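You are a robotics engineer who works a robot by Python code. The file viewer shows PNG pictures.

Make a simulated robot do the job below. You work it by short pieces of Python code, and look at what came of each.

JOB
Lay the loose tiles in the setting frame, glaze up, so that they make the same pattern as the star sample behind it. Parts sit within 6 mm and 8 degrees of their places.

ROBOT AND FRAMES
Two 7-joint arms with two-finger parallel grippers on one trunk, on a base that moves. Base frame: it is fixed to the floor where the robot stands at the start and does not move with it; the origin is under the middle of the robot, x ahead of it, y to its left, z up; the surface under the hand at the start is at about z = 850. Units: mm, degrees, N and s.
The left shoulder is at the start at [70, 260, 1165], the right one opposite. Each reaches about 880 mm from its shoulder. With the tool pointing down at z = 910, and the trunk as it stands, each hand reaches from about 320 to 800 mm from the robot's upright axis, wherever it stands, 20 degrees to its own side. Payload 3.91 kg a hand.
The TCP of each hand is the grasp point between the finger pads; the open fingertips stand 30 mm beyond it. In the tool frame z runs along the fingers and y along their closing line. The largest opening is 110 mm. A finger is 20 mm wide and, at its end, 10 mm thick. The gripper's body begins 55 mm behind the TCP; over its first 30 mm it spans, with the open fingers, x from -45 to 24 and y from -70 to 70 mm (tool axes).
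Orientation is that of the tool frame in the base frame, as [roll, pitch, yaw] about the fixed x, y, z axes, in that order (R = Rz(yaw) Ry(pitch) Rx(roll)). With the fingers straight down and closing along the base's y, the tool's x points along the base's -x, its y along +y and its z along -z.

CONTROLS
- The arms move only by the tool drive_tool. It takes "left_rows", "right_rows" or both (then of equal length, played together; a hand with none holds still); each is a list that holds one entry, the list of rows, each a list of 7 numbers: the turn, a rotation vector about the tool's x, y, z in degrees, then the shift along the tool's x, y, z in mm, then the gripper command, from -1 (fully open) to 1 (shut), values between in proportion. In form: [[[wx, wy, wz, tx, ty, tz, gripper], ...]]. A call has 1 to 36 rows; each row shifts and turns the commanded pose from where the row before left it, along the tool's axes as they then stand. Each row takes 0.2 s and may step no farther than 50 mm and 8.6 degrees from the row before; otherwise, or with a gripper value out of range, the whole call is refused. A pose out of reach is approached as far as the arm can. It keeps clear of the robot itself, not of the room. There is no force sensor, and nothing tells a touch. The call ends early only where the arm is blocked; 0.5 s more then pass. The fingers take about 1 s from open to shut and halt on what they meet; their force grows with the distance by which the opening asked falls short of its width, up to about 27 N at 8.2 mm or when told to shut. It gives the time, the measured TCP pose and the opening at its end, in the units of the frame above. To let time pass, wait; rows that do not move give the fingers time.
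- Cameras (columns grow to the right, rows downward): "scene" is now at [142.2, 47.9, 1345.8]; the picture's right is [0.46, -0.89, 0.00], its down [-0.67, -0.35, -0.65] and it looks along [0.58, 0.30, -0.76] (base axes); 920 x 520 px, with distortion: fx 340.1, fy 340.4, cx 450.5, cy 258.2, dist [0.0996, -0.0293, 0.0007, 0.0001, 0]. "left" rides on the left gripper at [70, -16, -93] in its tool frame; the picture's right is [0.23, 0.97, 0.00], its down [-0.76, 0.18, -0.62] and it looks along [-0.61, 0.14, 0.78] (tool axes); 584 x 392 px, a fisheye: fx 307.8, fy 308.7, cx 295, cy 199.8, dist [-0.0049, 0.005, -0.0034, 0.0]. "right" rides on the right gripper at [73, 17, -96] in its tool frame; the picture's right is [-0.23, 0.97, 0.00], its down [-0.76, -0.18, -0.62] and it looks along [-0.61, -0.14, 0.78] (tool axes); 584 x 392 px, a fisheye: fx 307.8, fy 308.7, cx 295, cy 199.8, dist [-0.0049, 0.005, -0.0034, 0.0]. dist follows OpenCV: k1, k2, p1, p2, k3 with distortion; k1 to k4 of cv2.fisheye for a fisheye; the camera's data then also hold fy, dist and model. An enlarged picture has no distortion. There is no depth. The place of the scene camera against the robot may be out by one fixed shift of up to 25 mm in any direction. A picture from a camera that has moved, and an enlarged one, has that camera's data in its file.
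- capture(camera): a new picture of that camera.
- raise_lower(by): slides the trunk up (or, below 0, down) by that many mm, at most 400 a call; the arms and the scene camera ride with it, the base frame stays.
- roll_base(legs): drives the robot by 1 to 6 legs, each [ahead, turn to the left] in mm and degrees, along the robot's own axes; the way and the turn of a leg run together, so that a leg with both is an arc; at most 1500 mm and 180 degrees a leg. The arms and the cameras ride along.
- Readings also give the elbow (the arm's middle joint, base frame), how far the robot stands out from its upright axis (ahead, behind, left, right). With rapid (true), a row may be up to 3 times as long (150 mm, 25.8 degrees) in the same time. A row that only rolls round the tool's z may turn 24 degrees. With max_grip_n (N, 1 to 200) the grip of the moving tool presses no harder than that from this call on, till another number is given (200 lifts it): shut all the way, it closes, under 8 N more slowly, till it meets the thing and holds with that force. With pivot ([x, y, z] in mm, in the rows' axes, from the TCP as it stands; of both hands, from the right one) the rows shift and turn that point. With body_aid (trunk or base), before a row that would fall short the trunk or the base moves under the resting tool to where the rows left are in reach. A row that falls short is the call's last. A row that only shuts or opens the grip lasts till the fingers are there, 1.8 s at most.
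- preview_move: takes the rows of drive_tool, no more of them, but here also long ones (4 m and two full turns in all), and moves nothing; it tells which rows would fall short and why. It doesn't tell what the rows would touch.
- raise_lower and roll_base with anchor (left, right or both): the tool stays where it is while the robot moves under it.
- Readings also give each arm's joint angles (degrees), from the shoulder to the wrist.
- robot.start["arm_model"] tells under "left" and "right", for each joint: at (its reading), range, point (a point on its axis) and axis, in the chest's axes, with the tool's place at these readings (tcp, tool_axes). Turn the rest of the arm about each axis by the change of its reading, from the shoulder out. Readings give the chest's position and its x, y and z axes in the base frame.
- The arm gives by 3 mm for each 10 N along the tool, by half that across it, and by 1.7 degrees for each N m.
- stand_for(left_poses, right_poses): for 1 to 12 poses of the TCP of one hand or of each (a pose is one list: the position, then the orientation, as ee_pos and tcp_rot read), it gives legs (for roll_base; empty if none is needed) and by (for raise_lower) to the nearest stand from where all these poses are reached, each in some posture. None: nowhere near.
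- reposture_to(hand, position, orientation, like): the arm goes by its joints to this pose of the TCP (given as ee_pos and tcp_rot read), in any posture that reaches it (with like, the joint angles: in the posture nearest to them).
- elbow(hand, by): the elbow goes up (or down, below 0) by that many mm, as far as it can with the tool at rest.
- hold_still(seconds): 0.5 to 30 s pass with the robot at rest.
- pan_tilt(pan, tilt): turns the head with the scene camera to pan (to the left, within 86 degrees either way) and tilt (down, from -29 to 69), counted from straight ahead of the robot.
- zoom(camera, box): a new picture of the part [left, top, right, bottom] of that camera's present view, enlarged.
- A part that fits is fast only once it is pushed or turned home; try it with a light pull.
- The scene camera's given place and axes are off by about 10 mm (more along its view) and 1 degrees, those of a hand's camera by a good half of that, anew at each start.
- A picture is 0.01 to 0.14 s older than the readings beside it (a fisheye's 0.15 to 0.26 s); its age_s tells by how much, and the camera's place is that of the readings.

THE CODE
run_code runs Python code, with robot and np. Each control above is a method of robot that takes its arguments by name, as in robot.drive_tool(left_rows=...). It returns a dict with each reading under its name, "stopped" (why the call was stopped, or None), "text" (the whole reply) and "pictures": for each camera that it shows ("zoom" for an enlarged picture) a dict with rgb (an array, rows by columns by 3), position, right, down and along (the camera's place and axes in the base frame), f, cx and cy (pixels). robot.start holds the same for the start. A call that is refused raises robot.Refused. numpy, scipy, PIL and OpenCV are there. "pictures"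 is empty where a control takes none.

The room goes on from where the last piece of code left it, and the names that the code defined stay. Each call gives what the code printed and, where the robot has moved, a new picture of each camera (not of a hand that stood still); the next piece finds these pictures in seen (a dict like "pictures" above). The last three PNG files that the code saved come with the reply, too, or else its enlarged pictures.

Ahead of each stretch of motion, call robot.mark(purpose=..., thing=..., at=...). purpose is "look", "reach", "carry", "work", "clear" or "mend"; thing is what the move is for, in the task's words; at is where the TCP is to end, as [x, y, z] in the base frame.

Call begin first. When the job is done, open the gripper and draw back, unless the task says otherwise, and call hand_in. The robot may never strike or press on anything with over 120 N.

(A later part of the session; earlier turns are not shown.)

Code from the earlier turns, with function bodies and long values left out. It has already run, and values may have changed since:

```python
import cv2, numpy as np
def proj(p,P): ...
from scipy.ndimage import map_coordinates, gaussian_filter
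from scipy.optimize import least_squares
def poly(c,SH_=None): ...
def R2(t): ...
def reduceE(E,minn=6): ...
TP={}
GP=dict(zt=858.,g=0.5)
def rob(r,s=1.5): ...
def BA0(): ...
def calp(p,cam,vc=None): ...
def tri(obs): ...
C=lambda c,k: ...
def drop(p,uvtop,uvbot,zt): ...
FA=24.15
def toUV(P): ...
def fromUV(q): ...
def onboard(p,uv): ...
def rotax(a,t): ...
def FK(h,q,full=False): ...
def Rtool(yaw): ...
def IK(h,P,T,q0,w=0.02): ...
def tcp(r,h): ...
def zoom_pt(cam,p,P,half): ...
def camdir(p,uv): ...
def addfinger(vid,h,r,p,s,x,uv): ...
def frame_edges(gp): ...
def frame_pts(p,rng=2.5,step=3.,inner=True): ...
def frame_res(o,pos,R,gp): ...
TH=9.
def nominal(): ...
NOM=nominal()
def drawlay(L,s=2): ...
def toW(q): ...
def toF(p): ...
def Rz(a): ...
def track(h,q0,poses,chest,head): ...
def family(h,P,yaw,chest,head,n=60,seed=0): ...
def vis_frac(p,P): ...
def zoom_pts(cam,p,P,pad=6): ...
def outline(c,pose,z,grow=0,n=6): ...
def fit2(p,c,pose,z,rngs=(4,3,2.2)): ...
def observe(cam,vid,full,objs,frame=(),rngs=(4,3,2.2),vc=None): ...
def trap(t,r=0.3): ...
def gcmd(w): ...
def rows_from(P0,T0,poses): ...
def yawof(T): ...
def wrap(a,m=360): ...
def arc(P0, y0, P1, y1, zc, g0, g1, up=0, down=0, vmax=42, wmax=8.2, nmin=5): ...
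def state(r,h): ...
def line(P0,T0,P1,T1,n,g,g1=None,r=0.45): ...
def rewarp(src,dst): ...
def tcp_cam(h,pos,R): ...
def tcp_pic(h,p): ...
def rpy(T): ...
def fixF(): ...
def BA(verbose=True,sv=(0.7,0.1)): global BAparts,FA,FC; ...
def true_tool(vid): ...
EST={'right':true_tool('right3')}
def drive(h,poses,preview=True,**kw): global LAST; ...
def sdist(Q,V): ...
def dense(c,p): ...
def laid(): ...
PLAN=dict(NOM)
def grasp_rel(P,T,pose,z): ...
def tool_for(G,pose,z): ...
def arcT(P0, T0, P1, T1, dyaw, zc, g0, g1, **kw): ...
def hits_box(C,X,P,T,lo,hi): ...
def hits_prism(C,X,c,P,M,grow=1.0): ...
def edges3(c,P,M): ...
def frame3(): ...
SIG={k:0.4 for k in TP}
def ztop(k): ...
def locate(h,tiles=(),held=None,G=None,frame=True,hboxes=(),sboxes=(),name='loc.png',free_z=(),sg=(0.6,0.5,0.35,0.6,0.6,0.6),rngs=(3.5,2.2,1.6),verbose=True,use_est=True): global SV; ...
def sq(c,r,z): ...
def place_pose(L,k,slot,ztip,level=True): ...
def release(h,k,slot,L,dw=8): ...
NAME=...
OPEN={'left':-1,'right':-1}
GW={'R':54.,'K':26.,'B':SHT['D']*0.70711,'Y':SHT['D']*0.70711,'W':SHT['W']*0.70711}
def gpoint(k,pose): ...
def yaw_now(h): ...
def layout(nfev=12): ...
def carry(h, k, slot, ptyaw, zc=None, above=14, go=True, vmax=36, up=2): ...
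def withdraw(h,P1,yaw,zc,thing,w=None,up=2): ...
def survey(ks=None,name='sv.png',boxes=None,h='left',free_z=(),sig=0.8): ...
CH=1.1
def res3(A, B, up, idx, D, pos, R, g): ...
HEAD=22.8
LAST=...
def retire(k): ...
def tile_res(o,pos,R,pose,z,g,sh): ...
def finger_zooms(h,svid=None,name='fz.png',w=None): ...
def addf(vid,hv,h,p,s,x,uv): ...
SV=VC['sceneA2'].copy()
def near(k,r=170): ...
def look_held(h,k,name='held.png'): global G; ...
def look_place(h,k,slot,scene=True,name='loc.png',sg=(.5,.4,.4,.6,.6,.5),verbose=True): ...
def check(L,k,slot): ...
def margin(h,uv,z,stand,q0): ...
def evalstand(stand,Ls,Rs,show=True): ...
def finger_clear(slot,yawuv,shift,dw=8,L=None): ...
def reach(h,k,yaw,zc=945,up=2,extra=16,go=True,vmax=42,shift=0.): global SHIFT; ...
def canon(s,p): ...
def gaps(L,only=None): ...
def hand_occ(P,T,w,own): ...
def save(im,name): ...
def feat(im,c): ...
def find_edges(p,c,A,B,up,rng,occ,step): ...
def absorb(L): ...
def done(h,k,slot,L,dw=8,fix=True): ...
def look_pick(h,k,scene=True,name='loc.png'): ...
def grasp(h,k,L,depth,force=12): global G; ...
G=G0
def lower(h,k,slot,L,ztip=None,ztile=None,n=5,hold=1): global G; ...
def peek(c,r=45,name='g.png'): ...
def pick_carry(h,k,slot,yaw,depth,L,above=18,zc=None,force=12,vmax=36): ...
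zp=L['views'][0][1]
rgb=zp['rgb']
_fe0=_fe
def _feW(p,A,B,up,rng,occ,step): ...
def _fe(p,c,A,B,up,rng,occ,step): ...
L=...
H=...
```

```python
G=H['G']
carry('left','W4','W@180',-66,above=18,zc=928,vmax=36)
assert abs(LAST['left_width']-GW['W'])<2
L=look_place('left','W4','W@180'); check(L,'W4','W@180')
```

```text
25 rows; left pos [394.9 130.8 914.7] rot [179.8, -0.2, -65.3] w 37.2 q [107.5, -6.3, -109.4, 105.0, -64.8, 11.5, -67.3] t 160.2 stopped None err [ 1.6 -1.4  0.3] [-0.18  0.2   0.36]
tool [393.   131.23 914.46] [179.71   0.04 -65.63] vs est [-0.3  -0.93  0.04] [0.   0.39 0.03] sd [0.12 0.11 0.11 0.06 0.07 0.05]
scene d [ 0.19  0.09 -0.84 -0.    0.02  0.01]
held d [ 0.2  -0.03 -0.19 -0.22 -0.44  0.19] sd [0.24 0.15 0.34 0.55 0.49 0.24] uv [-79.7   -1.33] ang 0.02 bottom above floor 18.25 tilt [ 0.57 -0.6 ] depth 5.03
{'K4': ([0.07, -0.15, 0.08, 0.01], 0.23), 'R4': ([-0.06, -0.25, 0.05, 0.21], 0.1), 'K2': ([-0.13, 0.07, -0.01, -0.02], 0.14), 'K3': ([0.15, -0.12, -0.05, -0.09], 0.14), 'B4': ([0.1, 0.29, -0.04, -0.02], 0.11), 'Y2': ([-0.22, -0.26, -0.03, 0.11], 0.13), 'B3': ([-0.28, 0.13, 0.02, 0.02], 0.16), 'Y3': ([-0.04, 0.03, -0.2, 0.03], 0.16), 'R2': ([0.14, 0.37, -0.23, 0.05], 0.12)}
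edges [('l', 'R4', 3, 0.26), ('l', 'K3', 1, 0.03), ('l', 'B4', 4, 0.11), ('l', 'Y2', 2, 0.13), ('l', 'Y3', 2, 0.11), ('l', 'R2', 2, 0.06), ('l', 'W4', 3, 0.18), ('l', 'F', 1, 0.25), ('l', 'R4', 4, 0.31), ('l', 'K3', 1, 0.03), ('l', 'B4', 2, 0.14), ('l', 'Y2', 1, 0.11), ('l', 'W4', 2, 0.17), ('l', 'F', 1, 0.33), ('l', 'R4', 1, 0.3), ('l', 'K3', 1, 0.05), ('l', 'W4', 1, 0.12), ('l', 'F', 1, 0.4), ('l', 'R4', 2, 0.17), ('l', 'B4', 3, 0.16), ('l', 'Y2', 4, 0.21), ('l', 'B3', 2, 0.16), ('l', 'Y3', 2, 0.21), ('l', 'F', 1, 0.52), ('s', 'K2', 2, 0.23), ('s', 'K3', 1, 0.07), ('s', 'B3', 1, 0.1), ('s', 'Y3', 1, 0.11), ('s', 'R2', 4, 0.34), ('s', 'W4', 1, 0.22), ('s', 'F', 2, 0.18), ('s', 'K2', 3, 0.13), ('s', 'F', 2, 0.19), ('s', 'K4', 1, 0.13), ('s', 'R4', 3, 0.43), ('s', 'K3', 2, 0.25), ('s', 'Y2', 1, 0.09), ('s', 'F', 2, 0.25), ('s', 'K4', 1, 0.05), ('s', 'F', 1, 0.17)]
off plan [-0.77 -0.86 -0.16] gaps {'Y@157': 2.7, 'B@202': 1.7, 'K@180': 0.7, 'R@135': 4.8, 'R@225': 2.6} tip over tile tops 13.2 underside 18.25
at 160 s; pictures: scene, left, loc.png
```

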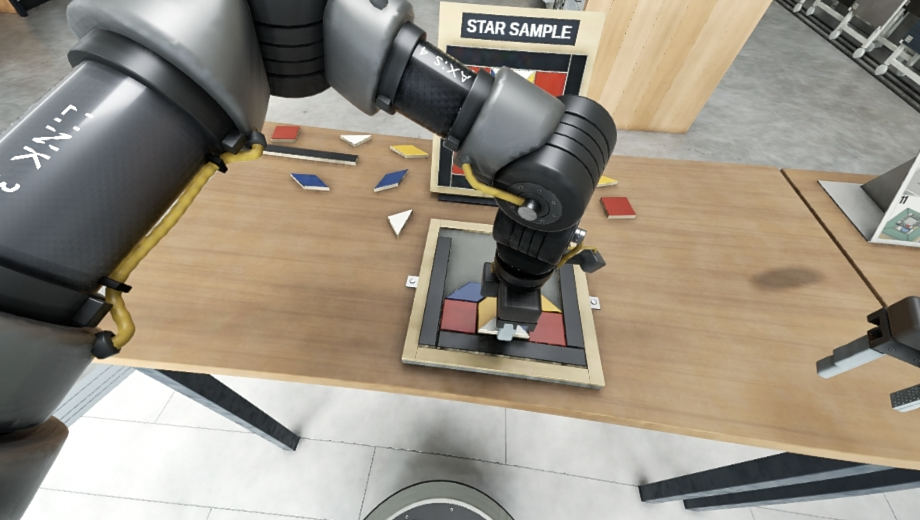

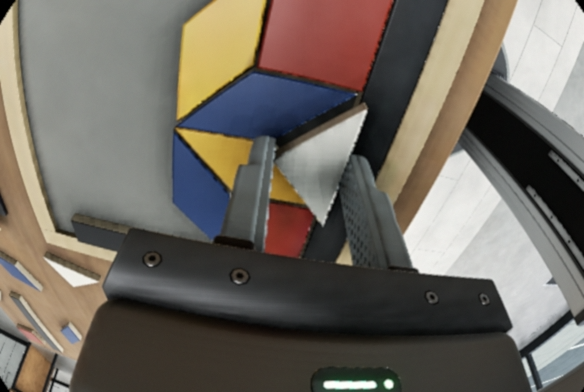

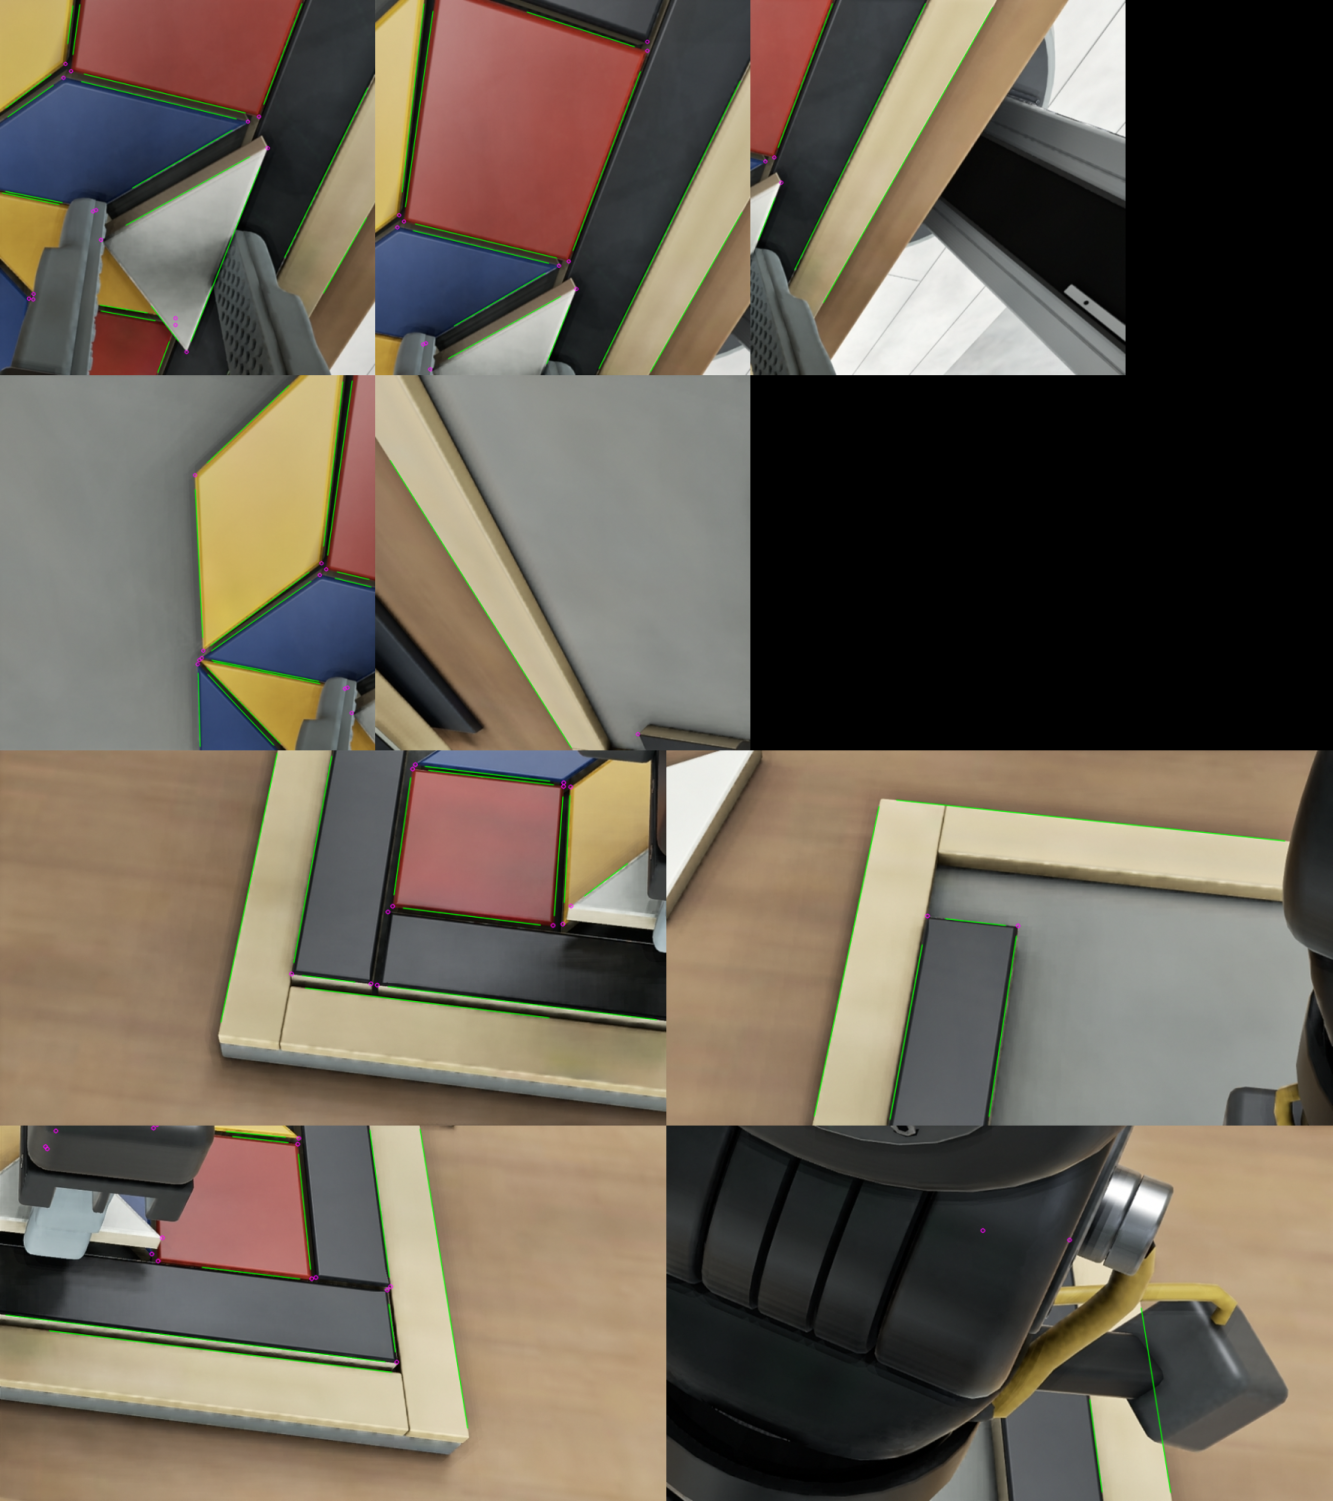

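```python
absorb(L); layout(); print(PLAN['W@180'],NOM['W@180']); check(L,'W4','W@180')
lower('left','W4','W@180',L,ztip=GP['zf']+TH+1.0)
L=look_place('left','W4','W@180',sg=(.3,.2,.3,.5,.5,.3),scene=False,verbose=False); e,g=check(L,'W4','W@180'); print(L['x'][12:18].round(2))
```

```text
[-78.86550595  -0.46795652 360.17135032] [-79.19576   0.      360.     ]
off plan [-0.84 -0.87 -0.15] gaps {'Y@157': 2.7, 'B@202': 1.7, 'K@180': 0.7, 'R@135': 4.8, 'R@225': 2.6} tip over tile tops 13.2 underside 18.25
6 rows; left pos [394.6 133.6 902.7] rot [-179.7, -0.2, -65.4] w 37.2 q [106.3, -6.6, -110.4, 104.8, -64.5, 9.8, -67.4] t 161.5 stopped None err [1.3 1.2 0.4] [-0.02 -0.5   0.08]
off plan [ 0.64  0.55 -0.18] gaps {'Y@157': 0.8, 'B@202': 1.6, 'K@180': 2.2, 'R@135': 3.2, 'R@225': 4.0} tip over tile tops 1.17 underside 6.26
[ 0.08  0.03 -0.07 -0.08 -0.17  0.02]
at 162 s; pictures: scene, left, loc.png
```

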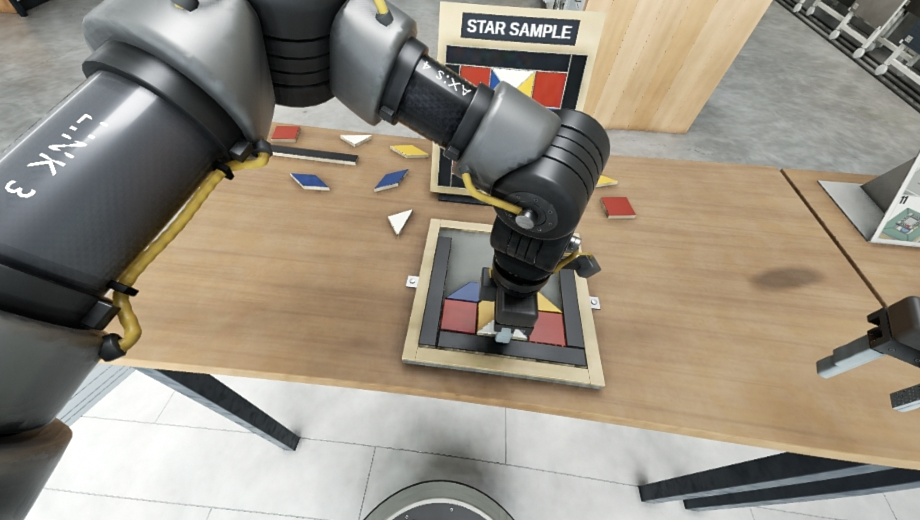

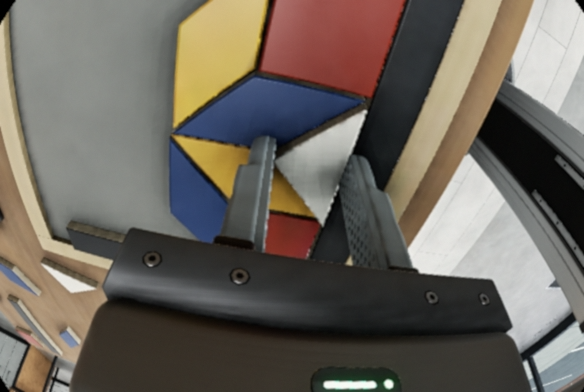

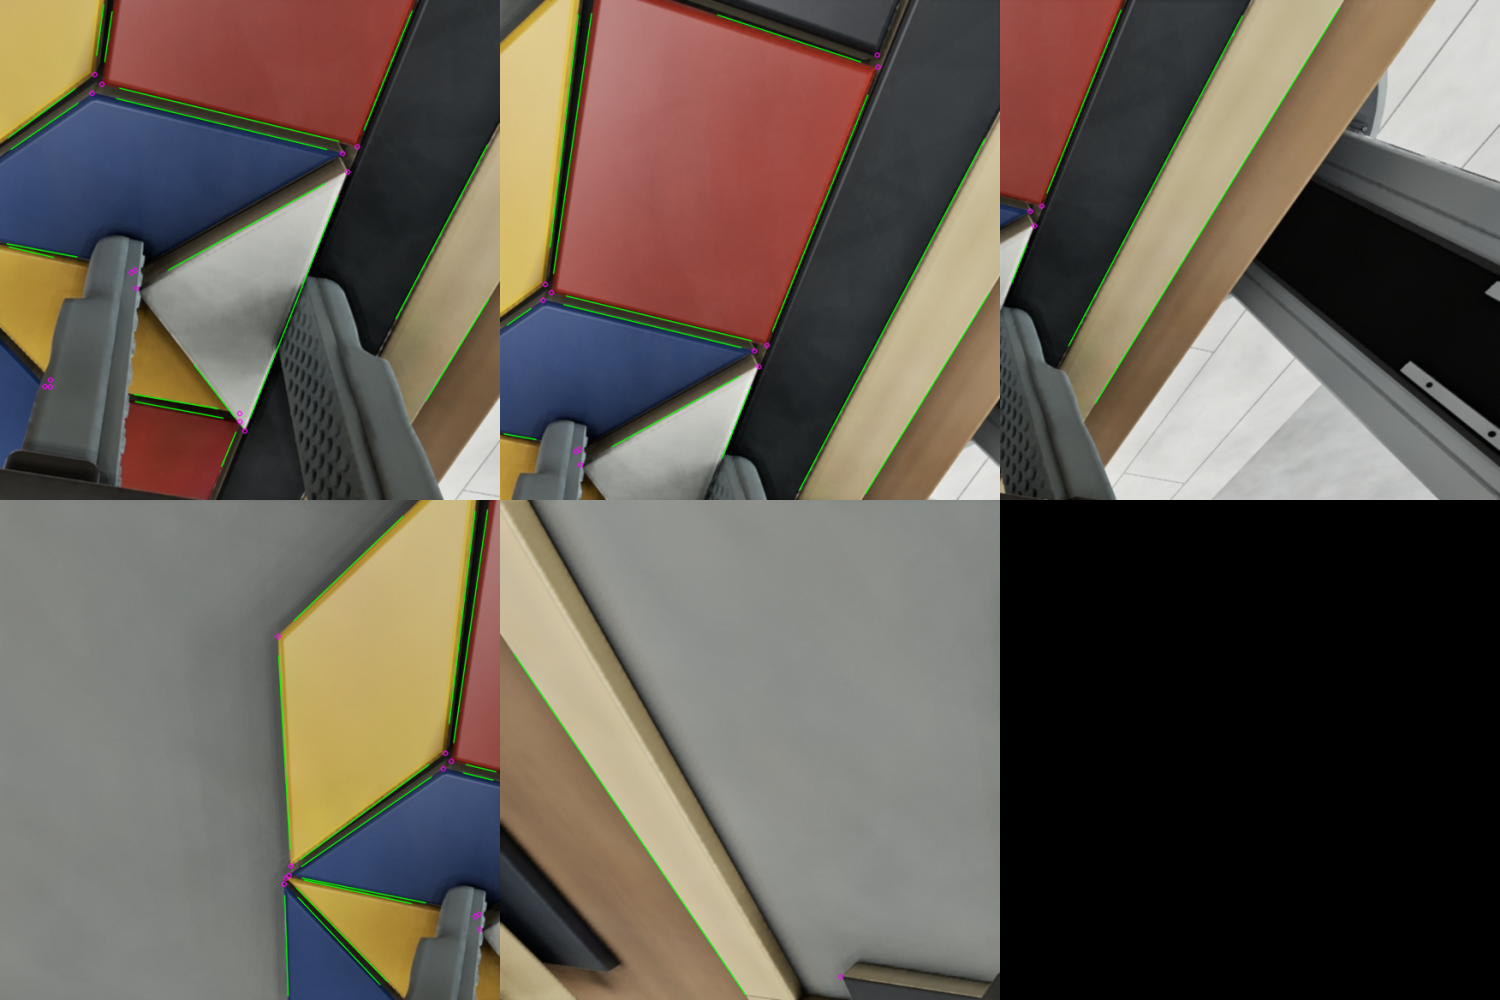

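```python
done('left','W4','W@180',L,fix=True)
poses=reach('left','W2',TP['W2'][2]-90,zc=932,extra=18,go=False)
pv=robot.preview_move(left_rows=[rows_from(*EST['left'],poses)])['text']; print(pv[:300])
if 'every row is in reach' in pv:
    reach('left','W2',TP['W2'][2]-90,zc=932,extra=18)
    L=look_pick('left','W2')
```

```text
3 rows; left pos [393.7 132.2 902.4] rot [-179.7, -0.2, -65.5] w 44.7 q [106.2, -6.7, -110.4, 104.9, -64.5, 9.7, -67.3] t 162.6 stopped None err [ 0.5 -0.1 -0. ] [-0.25 -0.08  0.14]
every row is in reach
16 rows; left pos [502.5 415.6 910.1] rot [179.6, -0.2, 12.1] w 54.9 q [102.1, 15.1, -116.6, 71.3, -70.9, 18.6, -44.0] t 165.9 stopped None err [-0.7 -0.1 -1.4] [-0.35 -0.28  0.32]
tool [502.81 415.72 911.01] [179.57  -0.08  11.92] vs est [-0.35 -0.02 -0.46] [-0.4  -0.17  0.14] sd [0.52 0.47 0.71 0.1  0.1  0.1 ]
{'W2': ([0.46, 0.4, 0.1, -0.0], 0.44)}
edges [('l', 'W2', 3, 0.37)]
z: fit 911.0 reading 910.1 picture 910.9 joints 909.0
at 166 s; pictures: scene, left, loc.png
```

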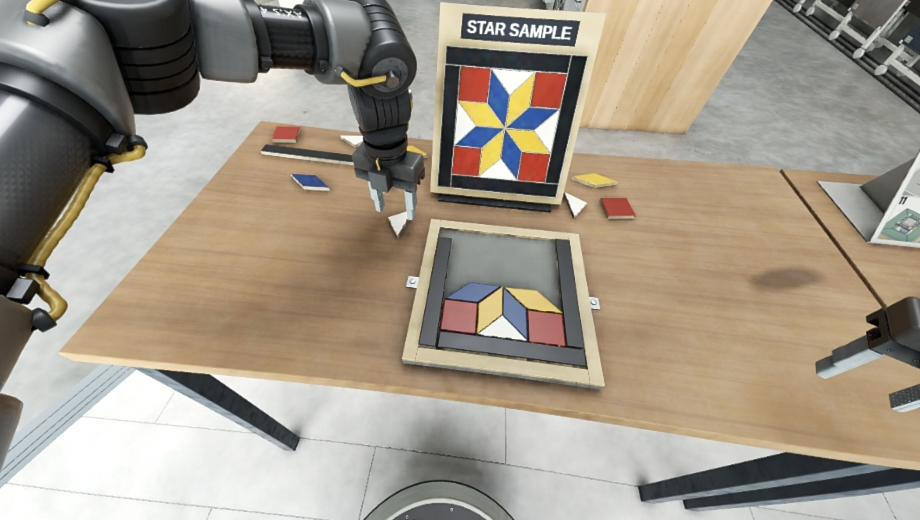

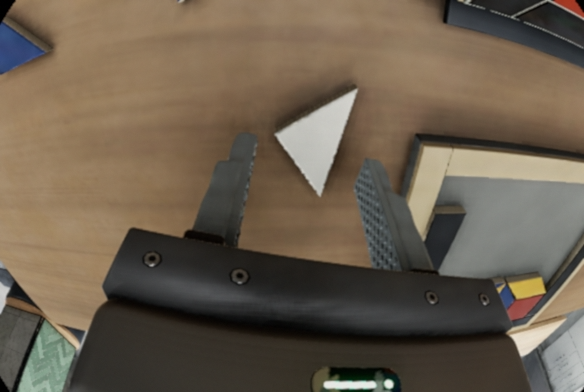

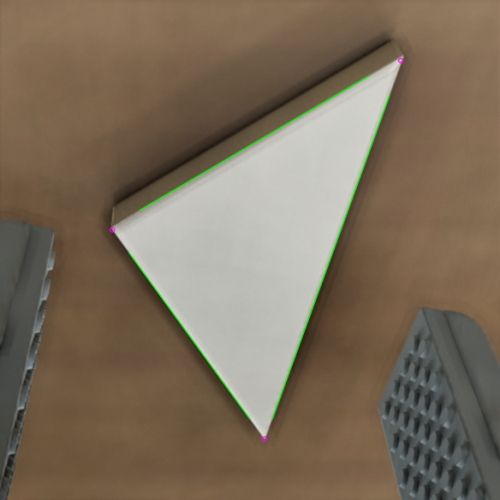

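```python
L=pick_carry('left','W2','W@270',24.1,4.6,L,above=18,zc=930)
```

```text
8 rows; left pos [503.  415.8 884.4] rot [-179.8, 0.0, 12.1] w 37.2 q [99.5, 14.4, -117.4, 69.7, -69.5, 17.2, -44.5] t 169.0 stopped None err [-0.6 -0.3 -0.5] [0.2  0.04 0.23]
width 37.2 expected 37.2 joints z 883.2
held d [ 0.54 -0.22 -0.42 -0.06 -0.13 -0.  ] depth 5.02 edges 3
17 rows; left pos [495.1  94.4 913. ] rot [-179.8, 0.1, 24.3] w 37.2 q [102.6, -18.2, -109.7, 70.6, -71.6, 19.2, 1.3] t 172.6 stopped None err [ 0.8  0.8 -1.2] [ 0.03  0.26 -0.05]
tool [495.05  93.11 912.31] [-179.82    0.09   24.14] vs est [ 0.72 -0.5  -1.93] [ 0.02  0.24 -0.21] sd [0.14 0.12 0.11 0.05 0.05 0.05]
scene d [ 0.29 -0.1  -0.55 -0.02  0.    0.  ]
held d [ 0.54 -0.09 -0.52 -0.16 -0.13  0.14] sd [0.2  0.13 0.28 0.55 0.48 0.25] uv [  1.87 -80.61] ang 89.86 bottom above floor 16.58 tilt [0.34 0.04] depth 5.54
{'K4': ([0.03, -0.06, 0.03, -0.01], 0.23), 'R4': ([-0.27, 0.03, -0.11, 0.2], 0.12), 'K2': ([0.02, -0.04, 0.02, -0.03], 0.13), 'K3': ([-0.12, -0.12, -0.05, -0.01], 0.14), 'B4': ([-0.11, 0.05, -0.02, 0.03], 0.13), 'Y2': ([0.32, 0.39, -0.12, -0.03], 0.15), 'B3': ([0.22, 0.0, 0.26, 0.08], 0.12), 'Y3': ([0.01, 0.14, 0.12, -0.05], 0.12), 'R2': ([0.15, -0.06, 0.21, 0.04], 0.11), 'W4': ([0.38, 0.42, 0.28, 0.01], 0.23)}
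edges [('l', 'K4', 2, 0.05), ('l', 'R4', 2, 0.21), ('l', 'Y2', 2, 0.12), ('l', 'W2', 3, 0.33), ('l', 'F', 1, 0.08), ('l', 'K4', 2, 0.05), ('l', 'W2', 2, 0.14), ('l', 'F', 1, 0.1), ('l', 'K4', 2, 0.04), ('l', 'W2', 1, 0.13), ('l', 'F', 1, 0.13), ('l', 'B4', 2, 0.34), ('l', 'Y2', 2, 0.13), ('l', 'B3', 4, 0.25), ('l', 'Y3', 3, 0.22), ('l', 'R2', 2, 0.1), ('l', 'K2', 2, 0.23), ('l', 'B3', 4, 0.19), ('l', 'Y3', 2, 0.08), ('l', 'R2', 3, 0.4), ('l', 'F', 1, 0.4), ('s', 'K2', 2, 0.11), ('s', 'K3', 1, 0.03), ('s', 'B3', 2, 0.03), ('s', 'Y3', 3, 0.18), ('s', 'R2', 4, 0.34), ('s', 'W4', 2, 0.13), ('s', 'F', 2, 0.19), ('s', 'K2', 3, 0.1), ('s', 'F', 2, 0.18), ('s', 'K4', 1, 0.05), ('s', 'R4', 4, 0.44), ('s', 'K3', 2, 0.08), ('s', 'B4', 2, 0.09), ('s', 'Y2', 1, 0.02), ('s', 'Y3', 1, 0.19), ('s', 'W4', 3, 0.23), ('s', 'F', 2, 0.17), ('s', 'W2', 1, 0.27), ('s', 'F', 1, 0.1)]
off plan [ 0.89 -0.61 -0.35] gaps {'Y@247': 2.4, 'K@270': 1.3, 'R@225': 6.2} tip over tile tops 11.05 underside 16.58
at 173 s; pictures: scene, left, loc.png
```

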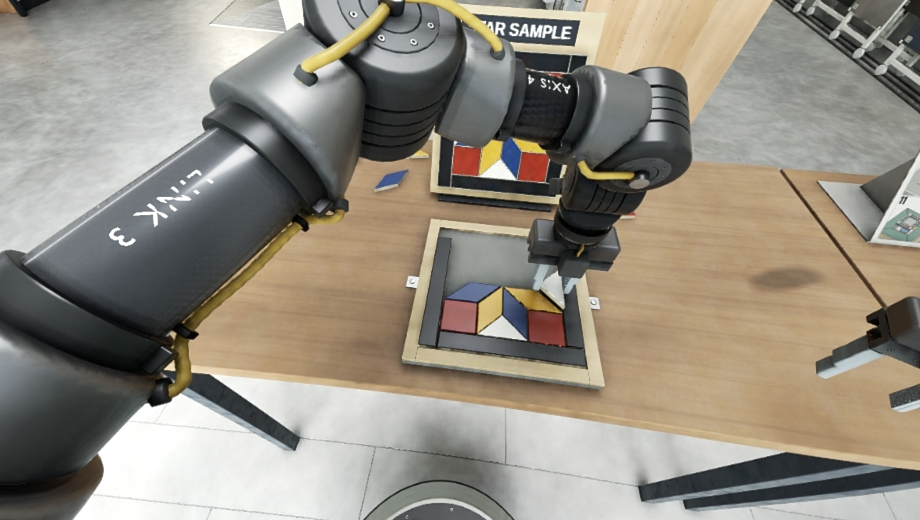

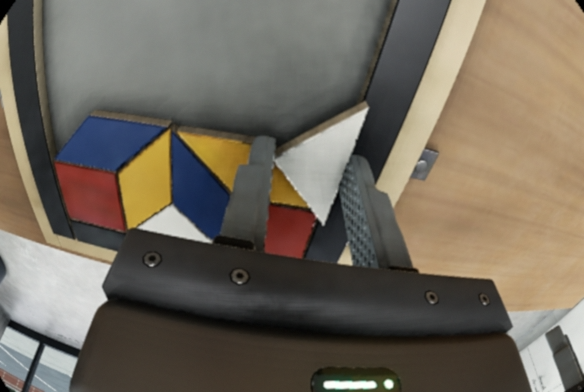

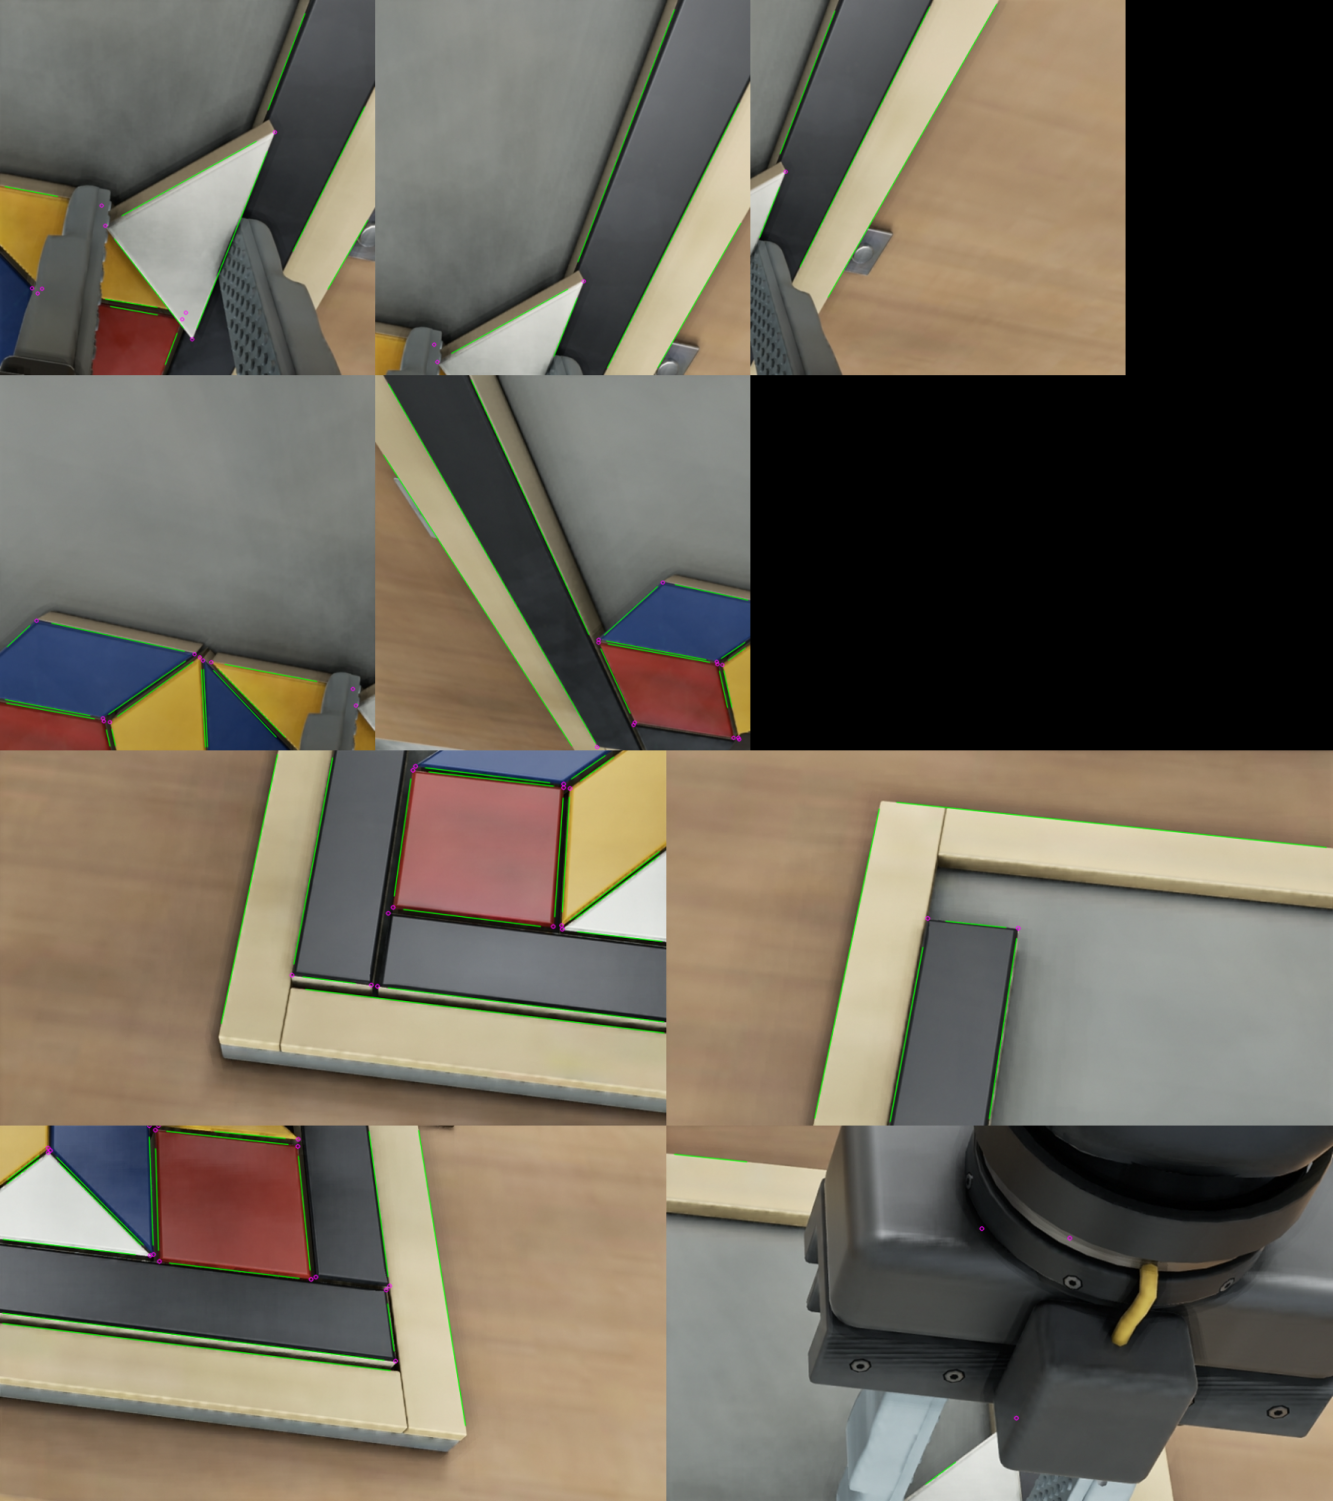

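```python
absorb(L); layout(); print(PLAN['W@270'],NOM['W@270']); PLAN['W@270'][0]+=0.3; check(L,'W2','W@270')
lower('left','W2','W@270',L,ztip=GP['zf']+TH+1.0)
L=look_place('left','W2','W@270',sg=(.3,.2,.3,.5,.5,.3),scene=False,verbose=False); e,g=check(L,'W2','W@270'); print(L['x'][12:18].round(2))
```

```text
[  1.01370952 -80.07220791 450.19349202] [ -0.      -79.19576 450.     ]
off plan [ 0.55 -0.54 -0.33] gaps {'Y@247': 2.4, 'K@270': 1.3, 'R@225': 6.2} tip over tile tops 11.05 underside 16.58
6 rows; left pos [494.9  93.8 902.6] rot [-179.8, 0.1, 24.8] w 37.2 q [101.5, -18.4, -110.2, 70.4, -71.1, 18.2, 1.8] t 173.9 stopped None err [0.6 0.4 0.3] [0.08 0.1  0.33]
off plan [ 0.09 -0.13  0.12] gaps {'Y@247': 2.0, 'K@270': 1.4, 'R@225': 6.0} tip over tile tops 1.78 underside 7.43
[ 0.04  0.   -0.12 -0.07 -0.14  0.02]
at 174 s; pictures: scene, left, loc.png
```

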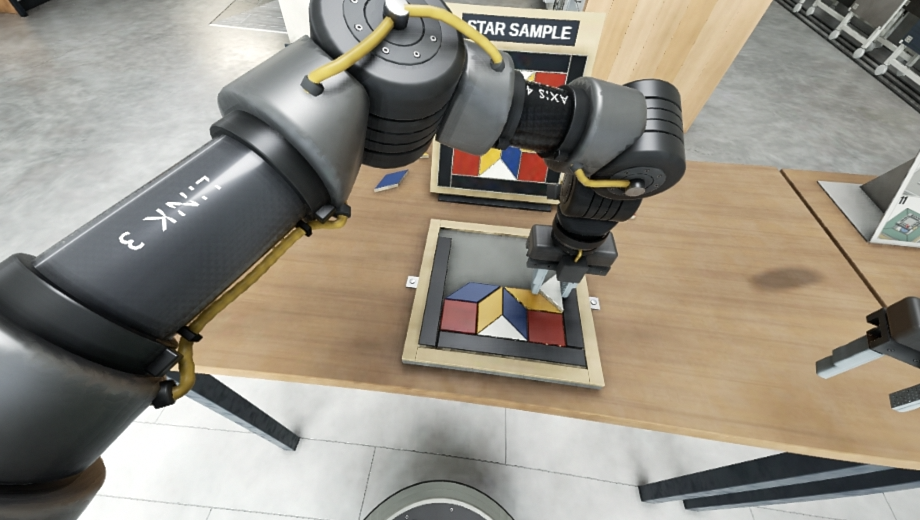

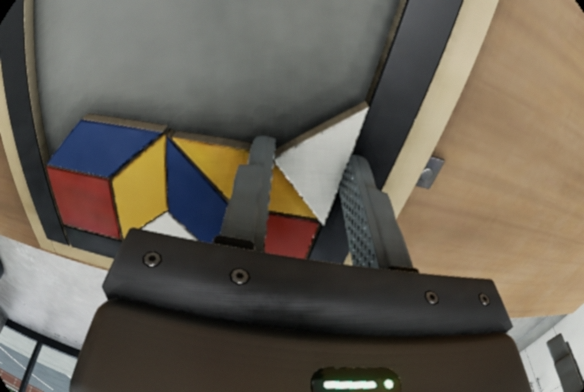

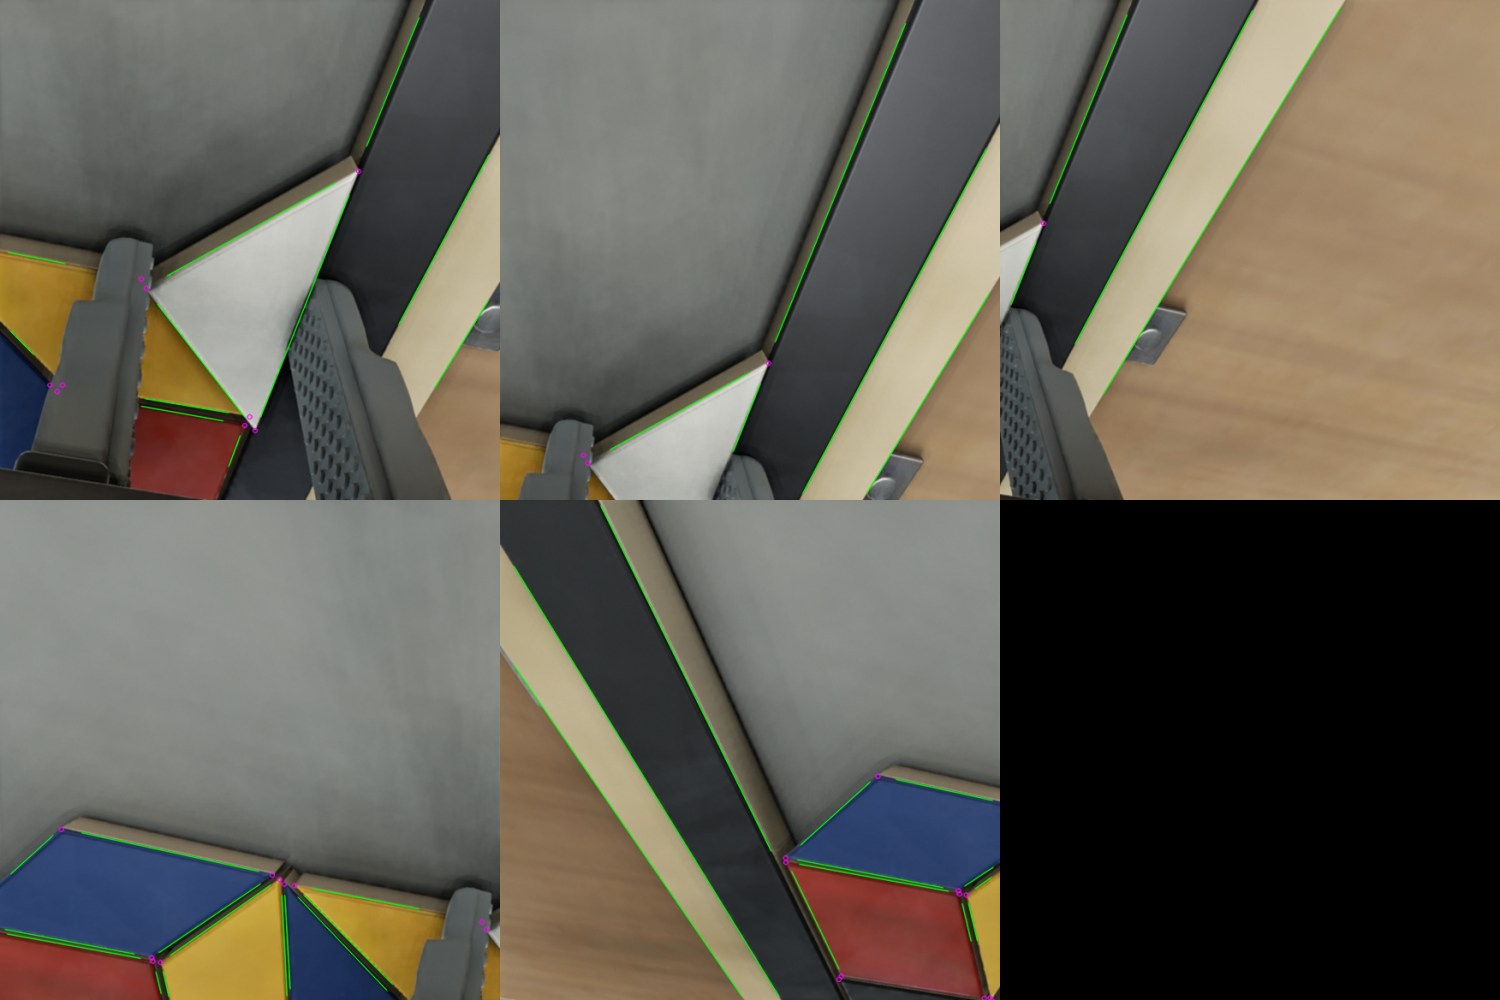

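```python
done('left','W2','W@270',L,fix=False)
print(LAST['text'])
print({k:v for k,v in LAST.items() if k not in('pictures','text')})
print(SV); print(HEAD if 'HEAD' in globals() else None)
```

```text
1 rows; left pos [495.3  94.1 902. ] rot [-179.8, 0.1, 24.8] w 45.2 q [101.5, -18.2, -110.2, 70.5, -71.1, 18.2, 1.8] t 174.7 stopped None err [ 0.9  0.9 -1. ] [-0.08  0.02  0.2 ]
time: 174.7
left_ee_pos: [495.3, 94.1, 902.0]
left_tcp_rot: [-179.8, 0.1, 24.8]
left_width: 45.2
left_joint angles: [101.5, -18.2, -110.2, 70.5, -71.1, 18.2, 1.8]
left_elbow: [336.0, 264.8, 1223.9]
right_ee_pos: [524.5, -268.8, 953.4]
right_tcp_rot: [-179.7, 0.3, -0.1]
right_width: 62.0
right_joint angles: [127.9, 69.7, -127.5, 126.3, -81.3, 9.4, -13.9]
right_elbow: [421.0, -477.5, 1245.8]
left joints allow a turn about the tool's z of: [100.0, -170.0]
trunk travel left (down, up): [-675.0, 265.0]
robot x, y, heading: [1.0, 0.2, 22.8]
stands out: [593.0, 284.0, 332.0, 685.0]
chest position: [0.5, -0.0, 1168.9]
chest axes: [[0.9221, 0.3869, -0.0001], [-0.3869, 0.9221, 0.0003], [0.0002, -0.0002, 1.0]]
head pan, tilt: [8.0, 52.0]
{'stopped': None, 'time': 174.7, 'left_ee_pos': [495.3, 94.1, 902.0], 'left_tcp_rot': [-179.8, 0.1, 24.8], 'left_width': 45.2, 'left_joint angles': [101.5, -18.2, -110.2, 70.5, -71.1, 18.2, 1.8], 'left_elbow': [336.0, 264.8, 1223.9], 'right_ee_pos': [524.5, -268.8, 953.4], 'right_tcp_rot': [-179.7, 0.3, -0.1], 'right_width': 62.0, 'right_joint angles': [127.9, 69.7, -127.5, 126.3, -81.3, 9.4, -13.9], 'right_elbow': [421.0, -477.5, 1245.8], "left joints allow a turn about the tool's z of": [100.0, -170.0], 'trunk travel left (down, up)': [-675.0, 265.0], 'robot x, y, heading': [1.0, 0.2, 22.8], 'stands out': [593.0, 284.0, 332.0, 685.0], 'chest position': [0.5, -0.0, 1168.9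], 'chest axes': [[0.9221, 0.3869, -0.0001], [-0.3869, 0.9221, 0.0003], [0.0002, -0.0002, 1.0]], 'head pan, tilt': [8.0, 52.0]}
[ 1.21178486 -0.26746759  0.79984258  0.02569465  0.00805914  0.00350113]
22.8
at 175 s; pictures: scene, left
```

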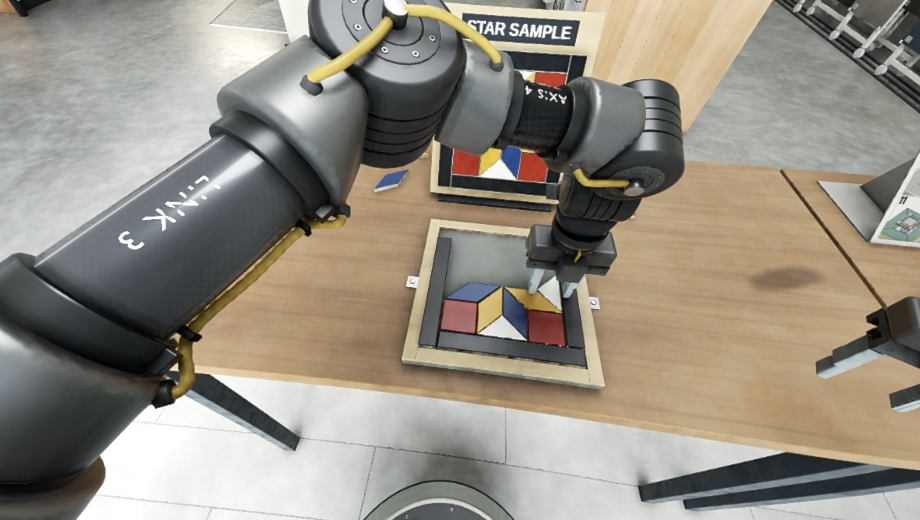

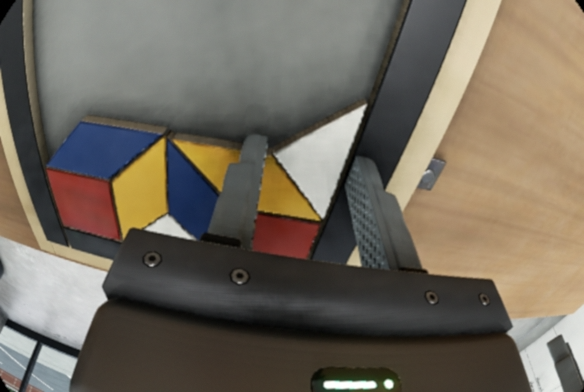

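```python
Ls=['K1','B2','B1','Y1','R1','W1','K@0','B@292','B@22','Y@67','R@45','W@0']; Rs=['Y4','W3','R3','Y@337','W@90','R@315']
for st in [(-305,85,-11.5,0),(-305,36,-1.3,0),(-280,35,-1.3,0),(-260,35,-1.3,0),(-290,25,-8,0),(-290,60,-5,0),(-270,20,-10,0),(-290,70,-10,0),(-280,35,-1.3,-40),(-280,35,-1.3,40)]:
    o=evalstand(st,Ls,Rs,show=False); print(st,' '.join(f'{k}:{v[0]}' for k,v in o.items()))
```

```text
(-305, 85, -11.5, 0) lK1:14 lB2:13 lB1:20 lY1:18 lR1:11 lW1:15 lK@0:21 lB@292:9 lB@22:18 lY@67:13 lR@45:17 lW@0:18 rY4:16 rW3:23 rR3:21 rY@337:20 rW@90:8 rR@315:20
(-305, 36, -1.3, 0) lK1:15 lB2:16 lB1:21 lY1:17 lR1:-99 lW1:12 lK@0:18 lB@292:7 lB@22:16 lY@67:14 lR@45:19 lW@0:16 rY4:19 rW3:23 rR3:21 rY@337:15 rW@90:8 rR@315:14
(-280, 35, -1.3, 0) lK1:16 lB2:16 lB1:22 lY1:19 lR1:-1 lW1:15 lK@0:17 lB@292:5 lB@22:15 lY@67:10 lR@45:15 lW@0:15 rY4:20 rW3:23 rR3:21 rY@337:11 rW@90:6 rR@315:9
(-260, 35, -1.3, 0) lK1:16 lB2:16 lB1:22 lY1:20 lR1:11 lW1:17 lK@0:17 lB@292:4 lB@22:13 lY@67:8 lR@45:12 lW@0:14 rY4:21 rW3:24 rR3:21 rY@337:8 rW@90:4 rR@315:6
(-290, 25, -8, 0) lK1:13 lB2:12 lB1:20 lY1:18 lR1:8 lW1:15 lK@0:24 lB@292:12 lB@22:13 lY@67:5 lR@45:9 lW@0:21 rY4:19 rW3:24 rR3:22 rY@337:16 rW@90:2 rR@315:18
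(-290, 60, -5, 0) lK1:15 lB2:15 lB1:22 lY1:19 lR1:10 lW1:16 lK@0:18 lB@292:6 lB@22:15 lY@67:13 lR@45:17 lW@0:15 rY4:19 rW3:23 rR3:21 rY@337:13 rW@90:8 rR@315:12
(-270, 20, -10, 0) lK1:12 lB2:9 lB1:19 lY1:19 lR1:10 lW1:15 lK@0:17 lB@292:12 lB@22:8 lY@67:0 lR@45:4 lW@0:15 rY4:21 rW3:25 rR3:23 rY@337:13 rW@90:-2 rR@315:17
(-290, 70, -10, 0) lK1:14 lB2:13 lB1:21 lY1:19 lR1:11 lW1:16 lK@0:21 lB@292:9 lB@22:18 lY@67:10 lR@45:13 lW@0:18 rY4:19 rW3:23 rR3:21 rY@337:17 rW@90:6 rR@315:16
(-280, 35, -1.3, -40) lK1:14 lB2:14 lB1:21 lY1:18 lR1:-5 lW1:13 lK@0:18 lB@292:6 lB@22:16 lY@67:10 lR@45:14 lW@0:15 rY4:19 rW3:23 rR3:20 rY@337:11 rW@90:7 rR@315:9
(-280, 35, -1.3, 40) lK1:18 lB2:18 lB1:22 lY1:20 lR1:2 lW1:17 lK@0:17 lB@292:5 lB@22:14 lY@67:12 lR@45:17 lW@0:14 rY4:21 rW3:24 rR3:22 rY@337:13 rW@90:6 rR@315:11
at 175 s; pictures: none, as the robot has not moved
```

```python
def rollsim(s,legs):
    u,v,a=s; out=[]
    for d,t in legs:
        for i in range(20):
            a+=t/40; u+=d/20*np.cos(np.radians(a)); v+=d/20*np.sin(np.radians(a)); a+=t/40; out.append((u,v,a))
    return np.array(out)
s0=np.r_[toUV(np.array([0.7,0.1])),22.8-FA]; print(s0)
r=least_squares(lambda x: rollsim(s0,[[35,x[0]],[x[1],0],[35,x[2]]])[-1]-[-305,85,-11.5],[15,120,-25]); print(r.x)
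LEGS=[[35,round(float(r.x[0]),1)],[round(float(r.x[1])),0],[35,round(float(r.x[2]),1)]]; tr=rollsim(s0,LEGS)
for nm,p in(('L',(475,449)),('R',R2(-22.8)@[524.5,-268.8])):
    print(nm,[(t[:2]+R2(t[2])@p).round().tolist() for t in tr[[0,19,39,49,59]]])
P1=np.r_[R2(22.8)@[475,449],950]
poses=arcT(*EST['left'],P1,Rtool(123.6),123.6-yaw_now('left'),950,OPEN['left'],OPEN['left'],up=2,down=0)
print(len(poses),robot.preview_move(left_rows=[rows_from(*EST['left'],poses)])['text'][:300])
withdraw('left',P1,123.6,950,NAME['W'])
S=survey()
```

```text
[-488.33219581   39.47037248   -1.33839535]
[ 19.82343817 120.57757091 -29.98504282]
L [[-9.0, 486.0], [-146.0, 621.0], [-31.0, 659.0], [125.0, 563.0], [251.0, 430.0]]
R [[-110.0, -414.0], [49.0, -263.0], [164.0, -225.0], [84.0, -341.0], [-23.0, -433.0]]
21 every row is in reach
21 rows; left pos [260.8 599.  947.7] rot [-180.0, 0.2, 123.7] w 45.0 q [118.0, 58.5, -123.4, 105.5, -77.5, 11.5, 55.0] t 179.4 stopped None err [-3.1  1.  -2.3] [-0.17 -0.11  0.1 ]
K4 K@270 off nominal [-0.22 -1.01 -0.02] moved [-0.38 -0.38  0.21] dz -0.01 sd [0.28 0.19 0.08 0.12] edges 4
R4 R@225 off nominal [-0.61 -0.02  0.18] moved [0.27 0.53 0.07] dz 0.05 sd [0.19 0.17 0.19 0.12] edges 7
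K2 K@90 off nominal [ 1.12  0.79 -0.03] moved [ 0.14 -0.1   0.09] dz -0.04 sd [0.21 0.18 0.08 0.12] edges 6
K3 K@180 off nominal [ 0.76  1.39 -0.16] moved [-0.01  0.42 -0.04] dz -0.0 sd [0.19 0.22 0.08 0.12] edges 3
B4 B@202 off nominal [0.53 0.09 0.32] moved [0.34 0.3  0.12] dz 0.04 sd [0.18 0.17 0.1  0.12] edges 12
Y2 Y@247 off nominal [-0.27 -1.67  1.48] moved [-0.1   0.02  0.41] dz 0.04 sd [0.17 0.19 0.12 0.12] edges 13
B3 B@112 off nominal [ 1.   -0.01 -0.36] moved [-0.04 -0.15 -0.08] dz 0.02 sd [0.18 0.17 0.1  0.12] edges 13
Y3 Y@157 off nominal [ 1.08 -1.08  0.55] moved [ 0.06 -0.21  0.13] dz 0.05 sd [0.18 0.16 0.09 0.12] edges 12
R2 R@135 off nominal [ 1.39 -0.61  0.11] moved [ 0.16 -0.11 -0.1 ] dz 0.05 sd [0.18 0.18 0.16 0.12] edges 7
W4 W@180 off nominal [ 1.03 -0.34  0.25] moved [ 0.2  -0.02 -0.03] dz 0.01 sd [0.23 0.25 0.28 0.12] edges 6
W2 W@270 off nominal [ 0.64 -0.28  0.22] moved [-0.99  0.36 -0.09] dz -0.01 sd [0.25 0.2  0.31 0.12] edges 8
at 179 s; pictures: scene, left, sv.png
```

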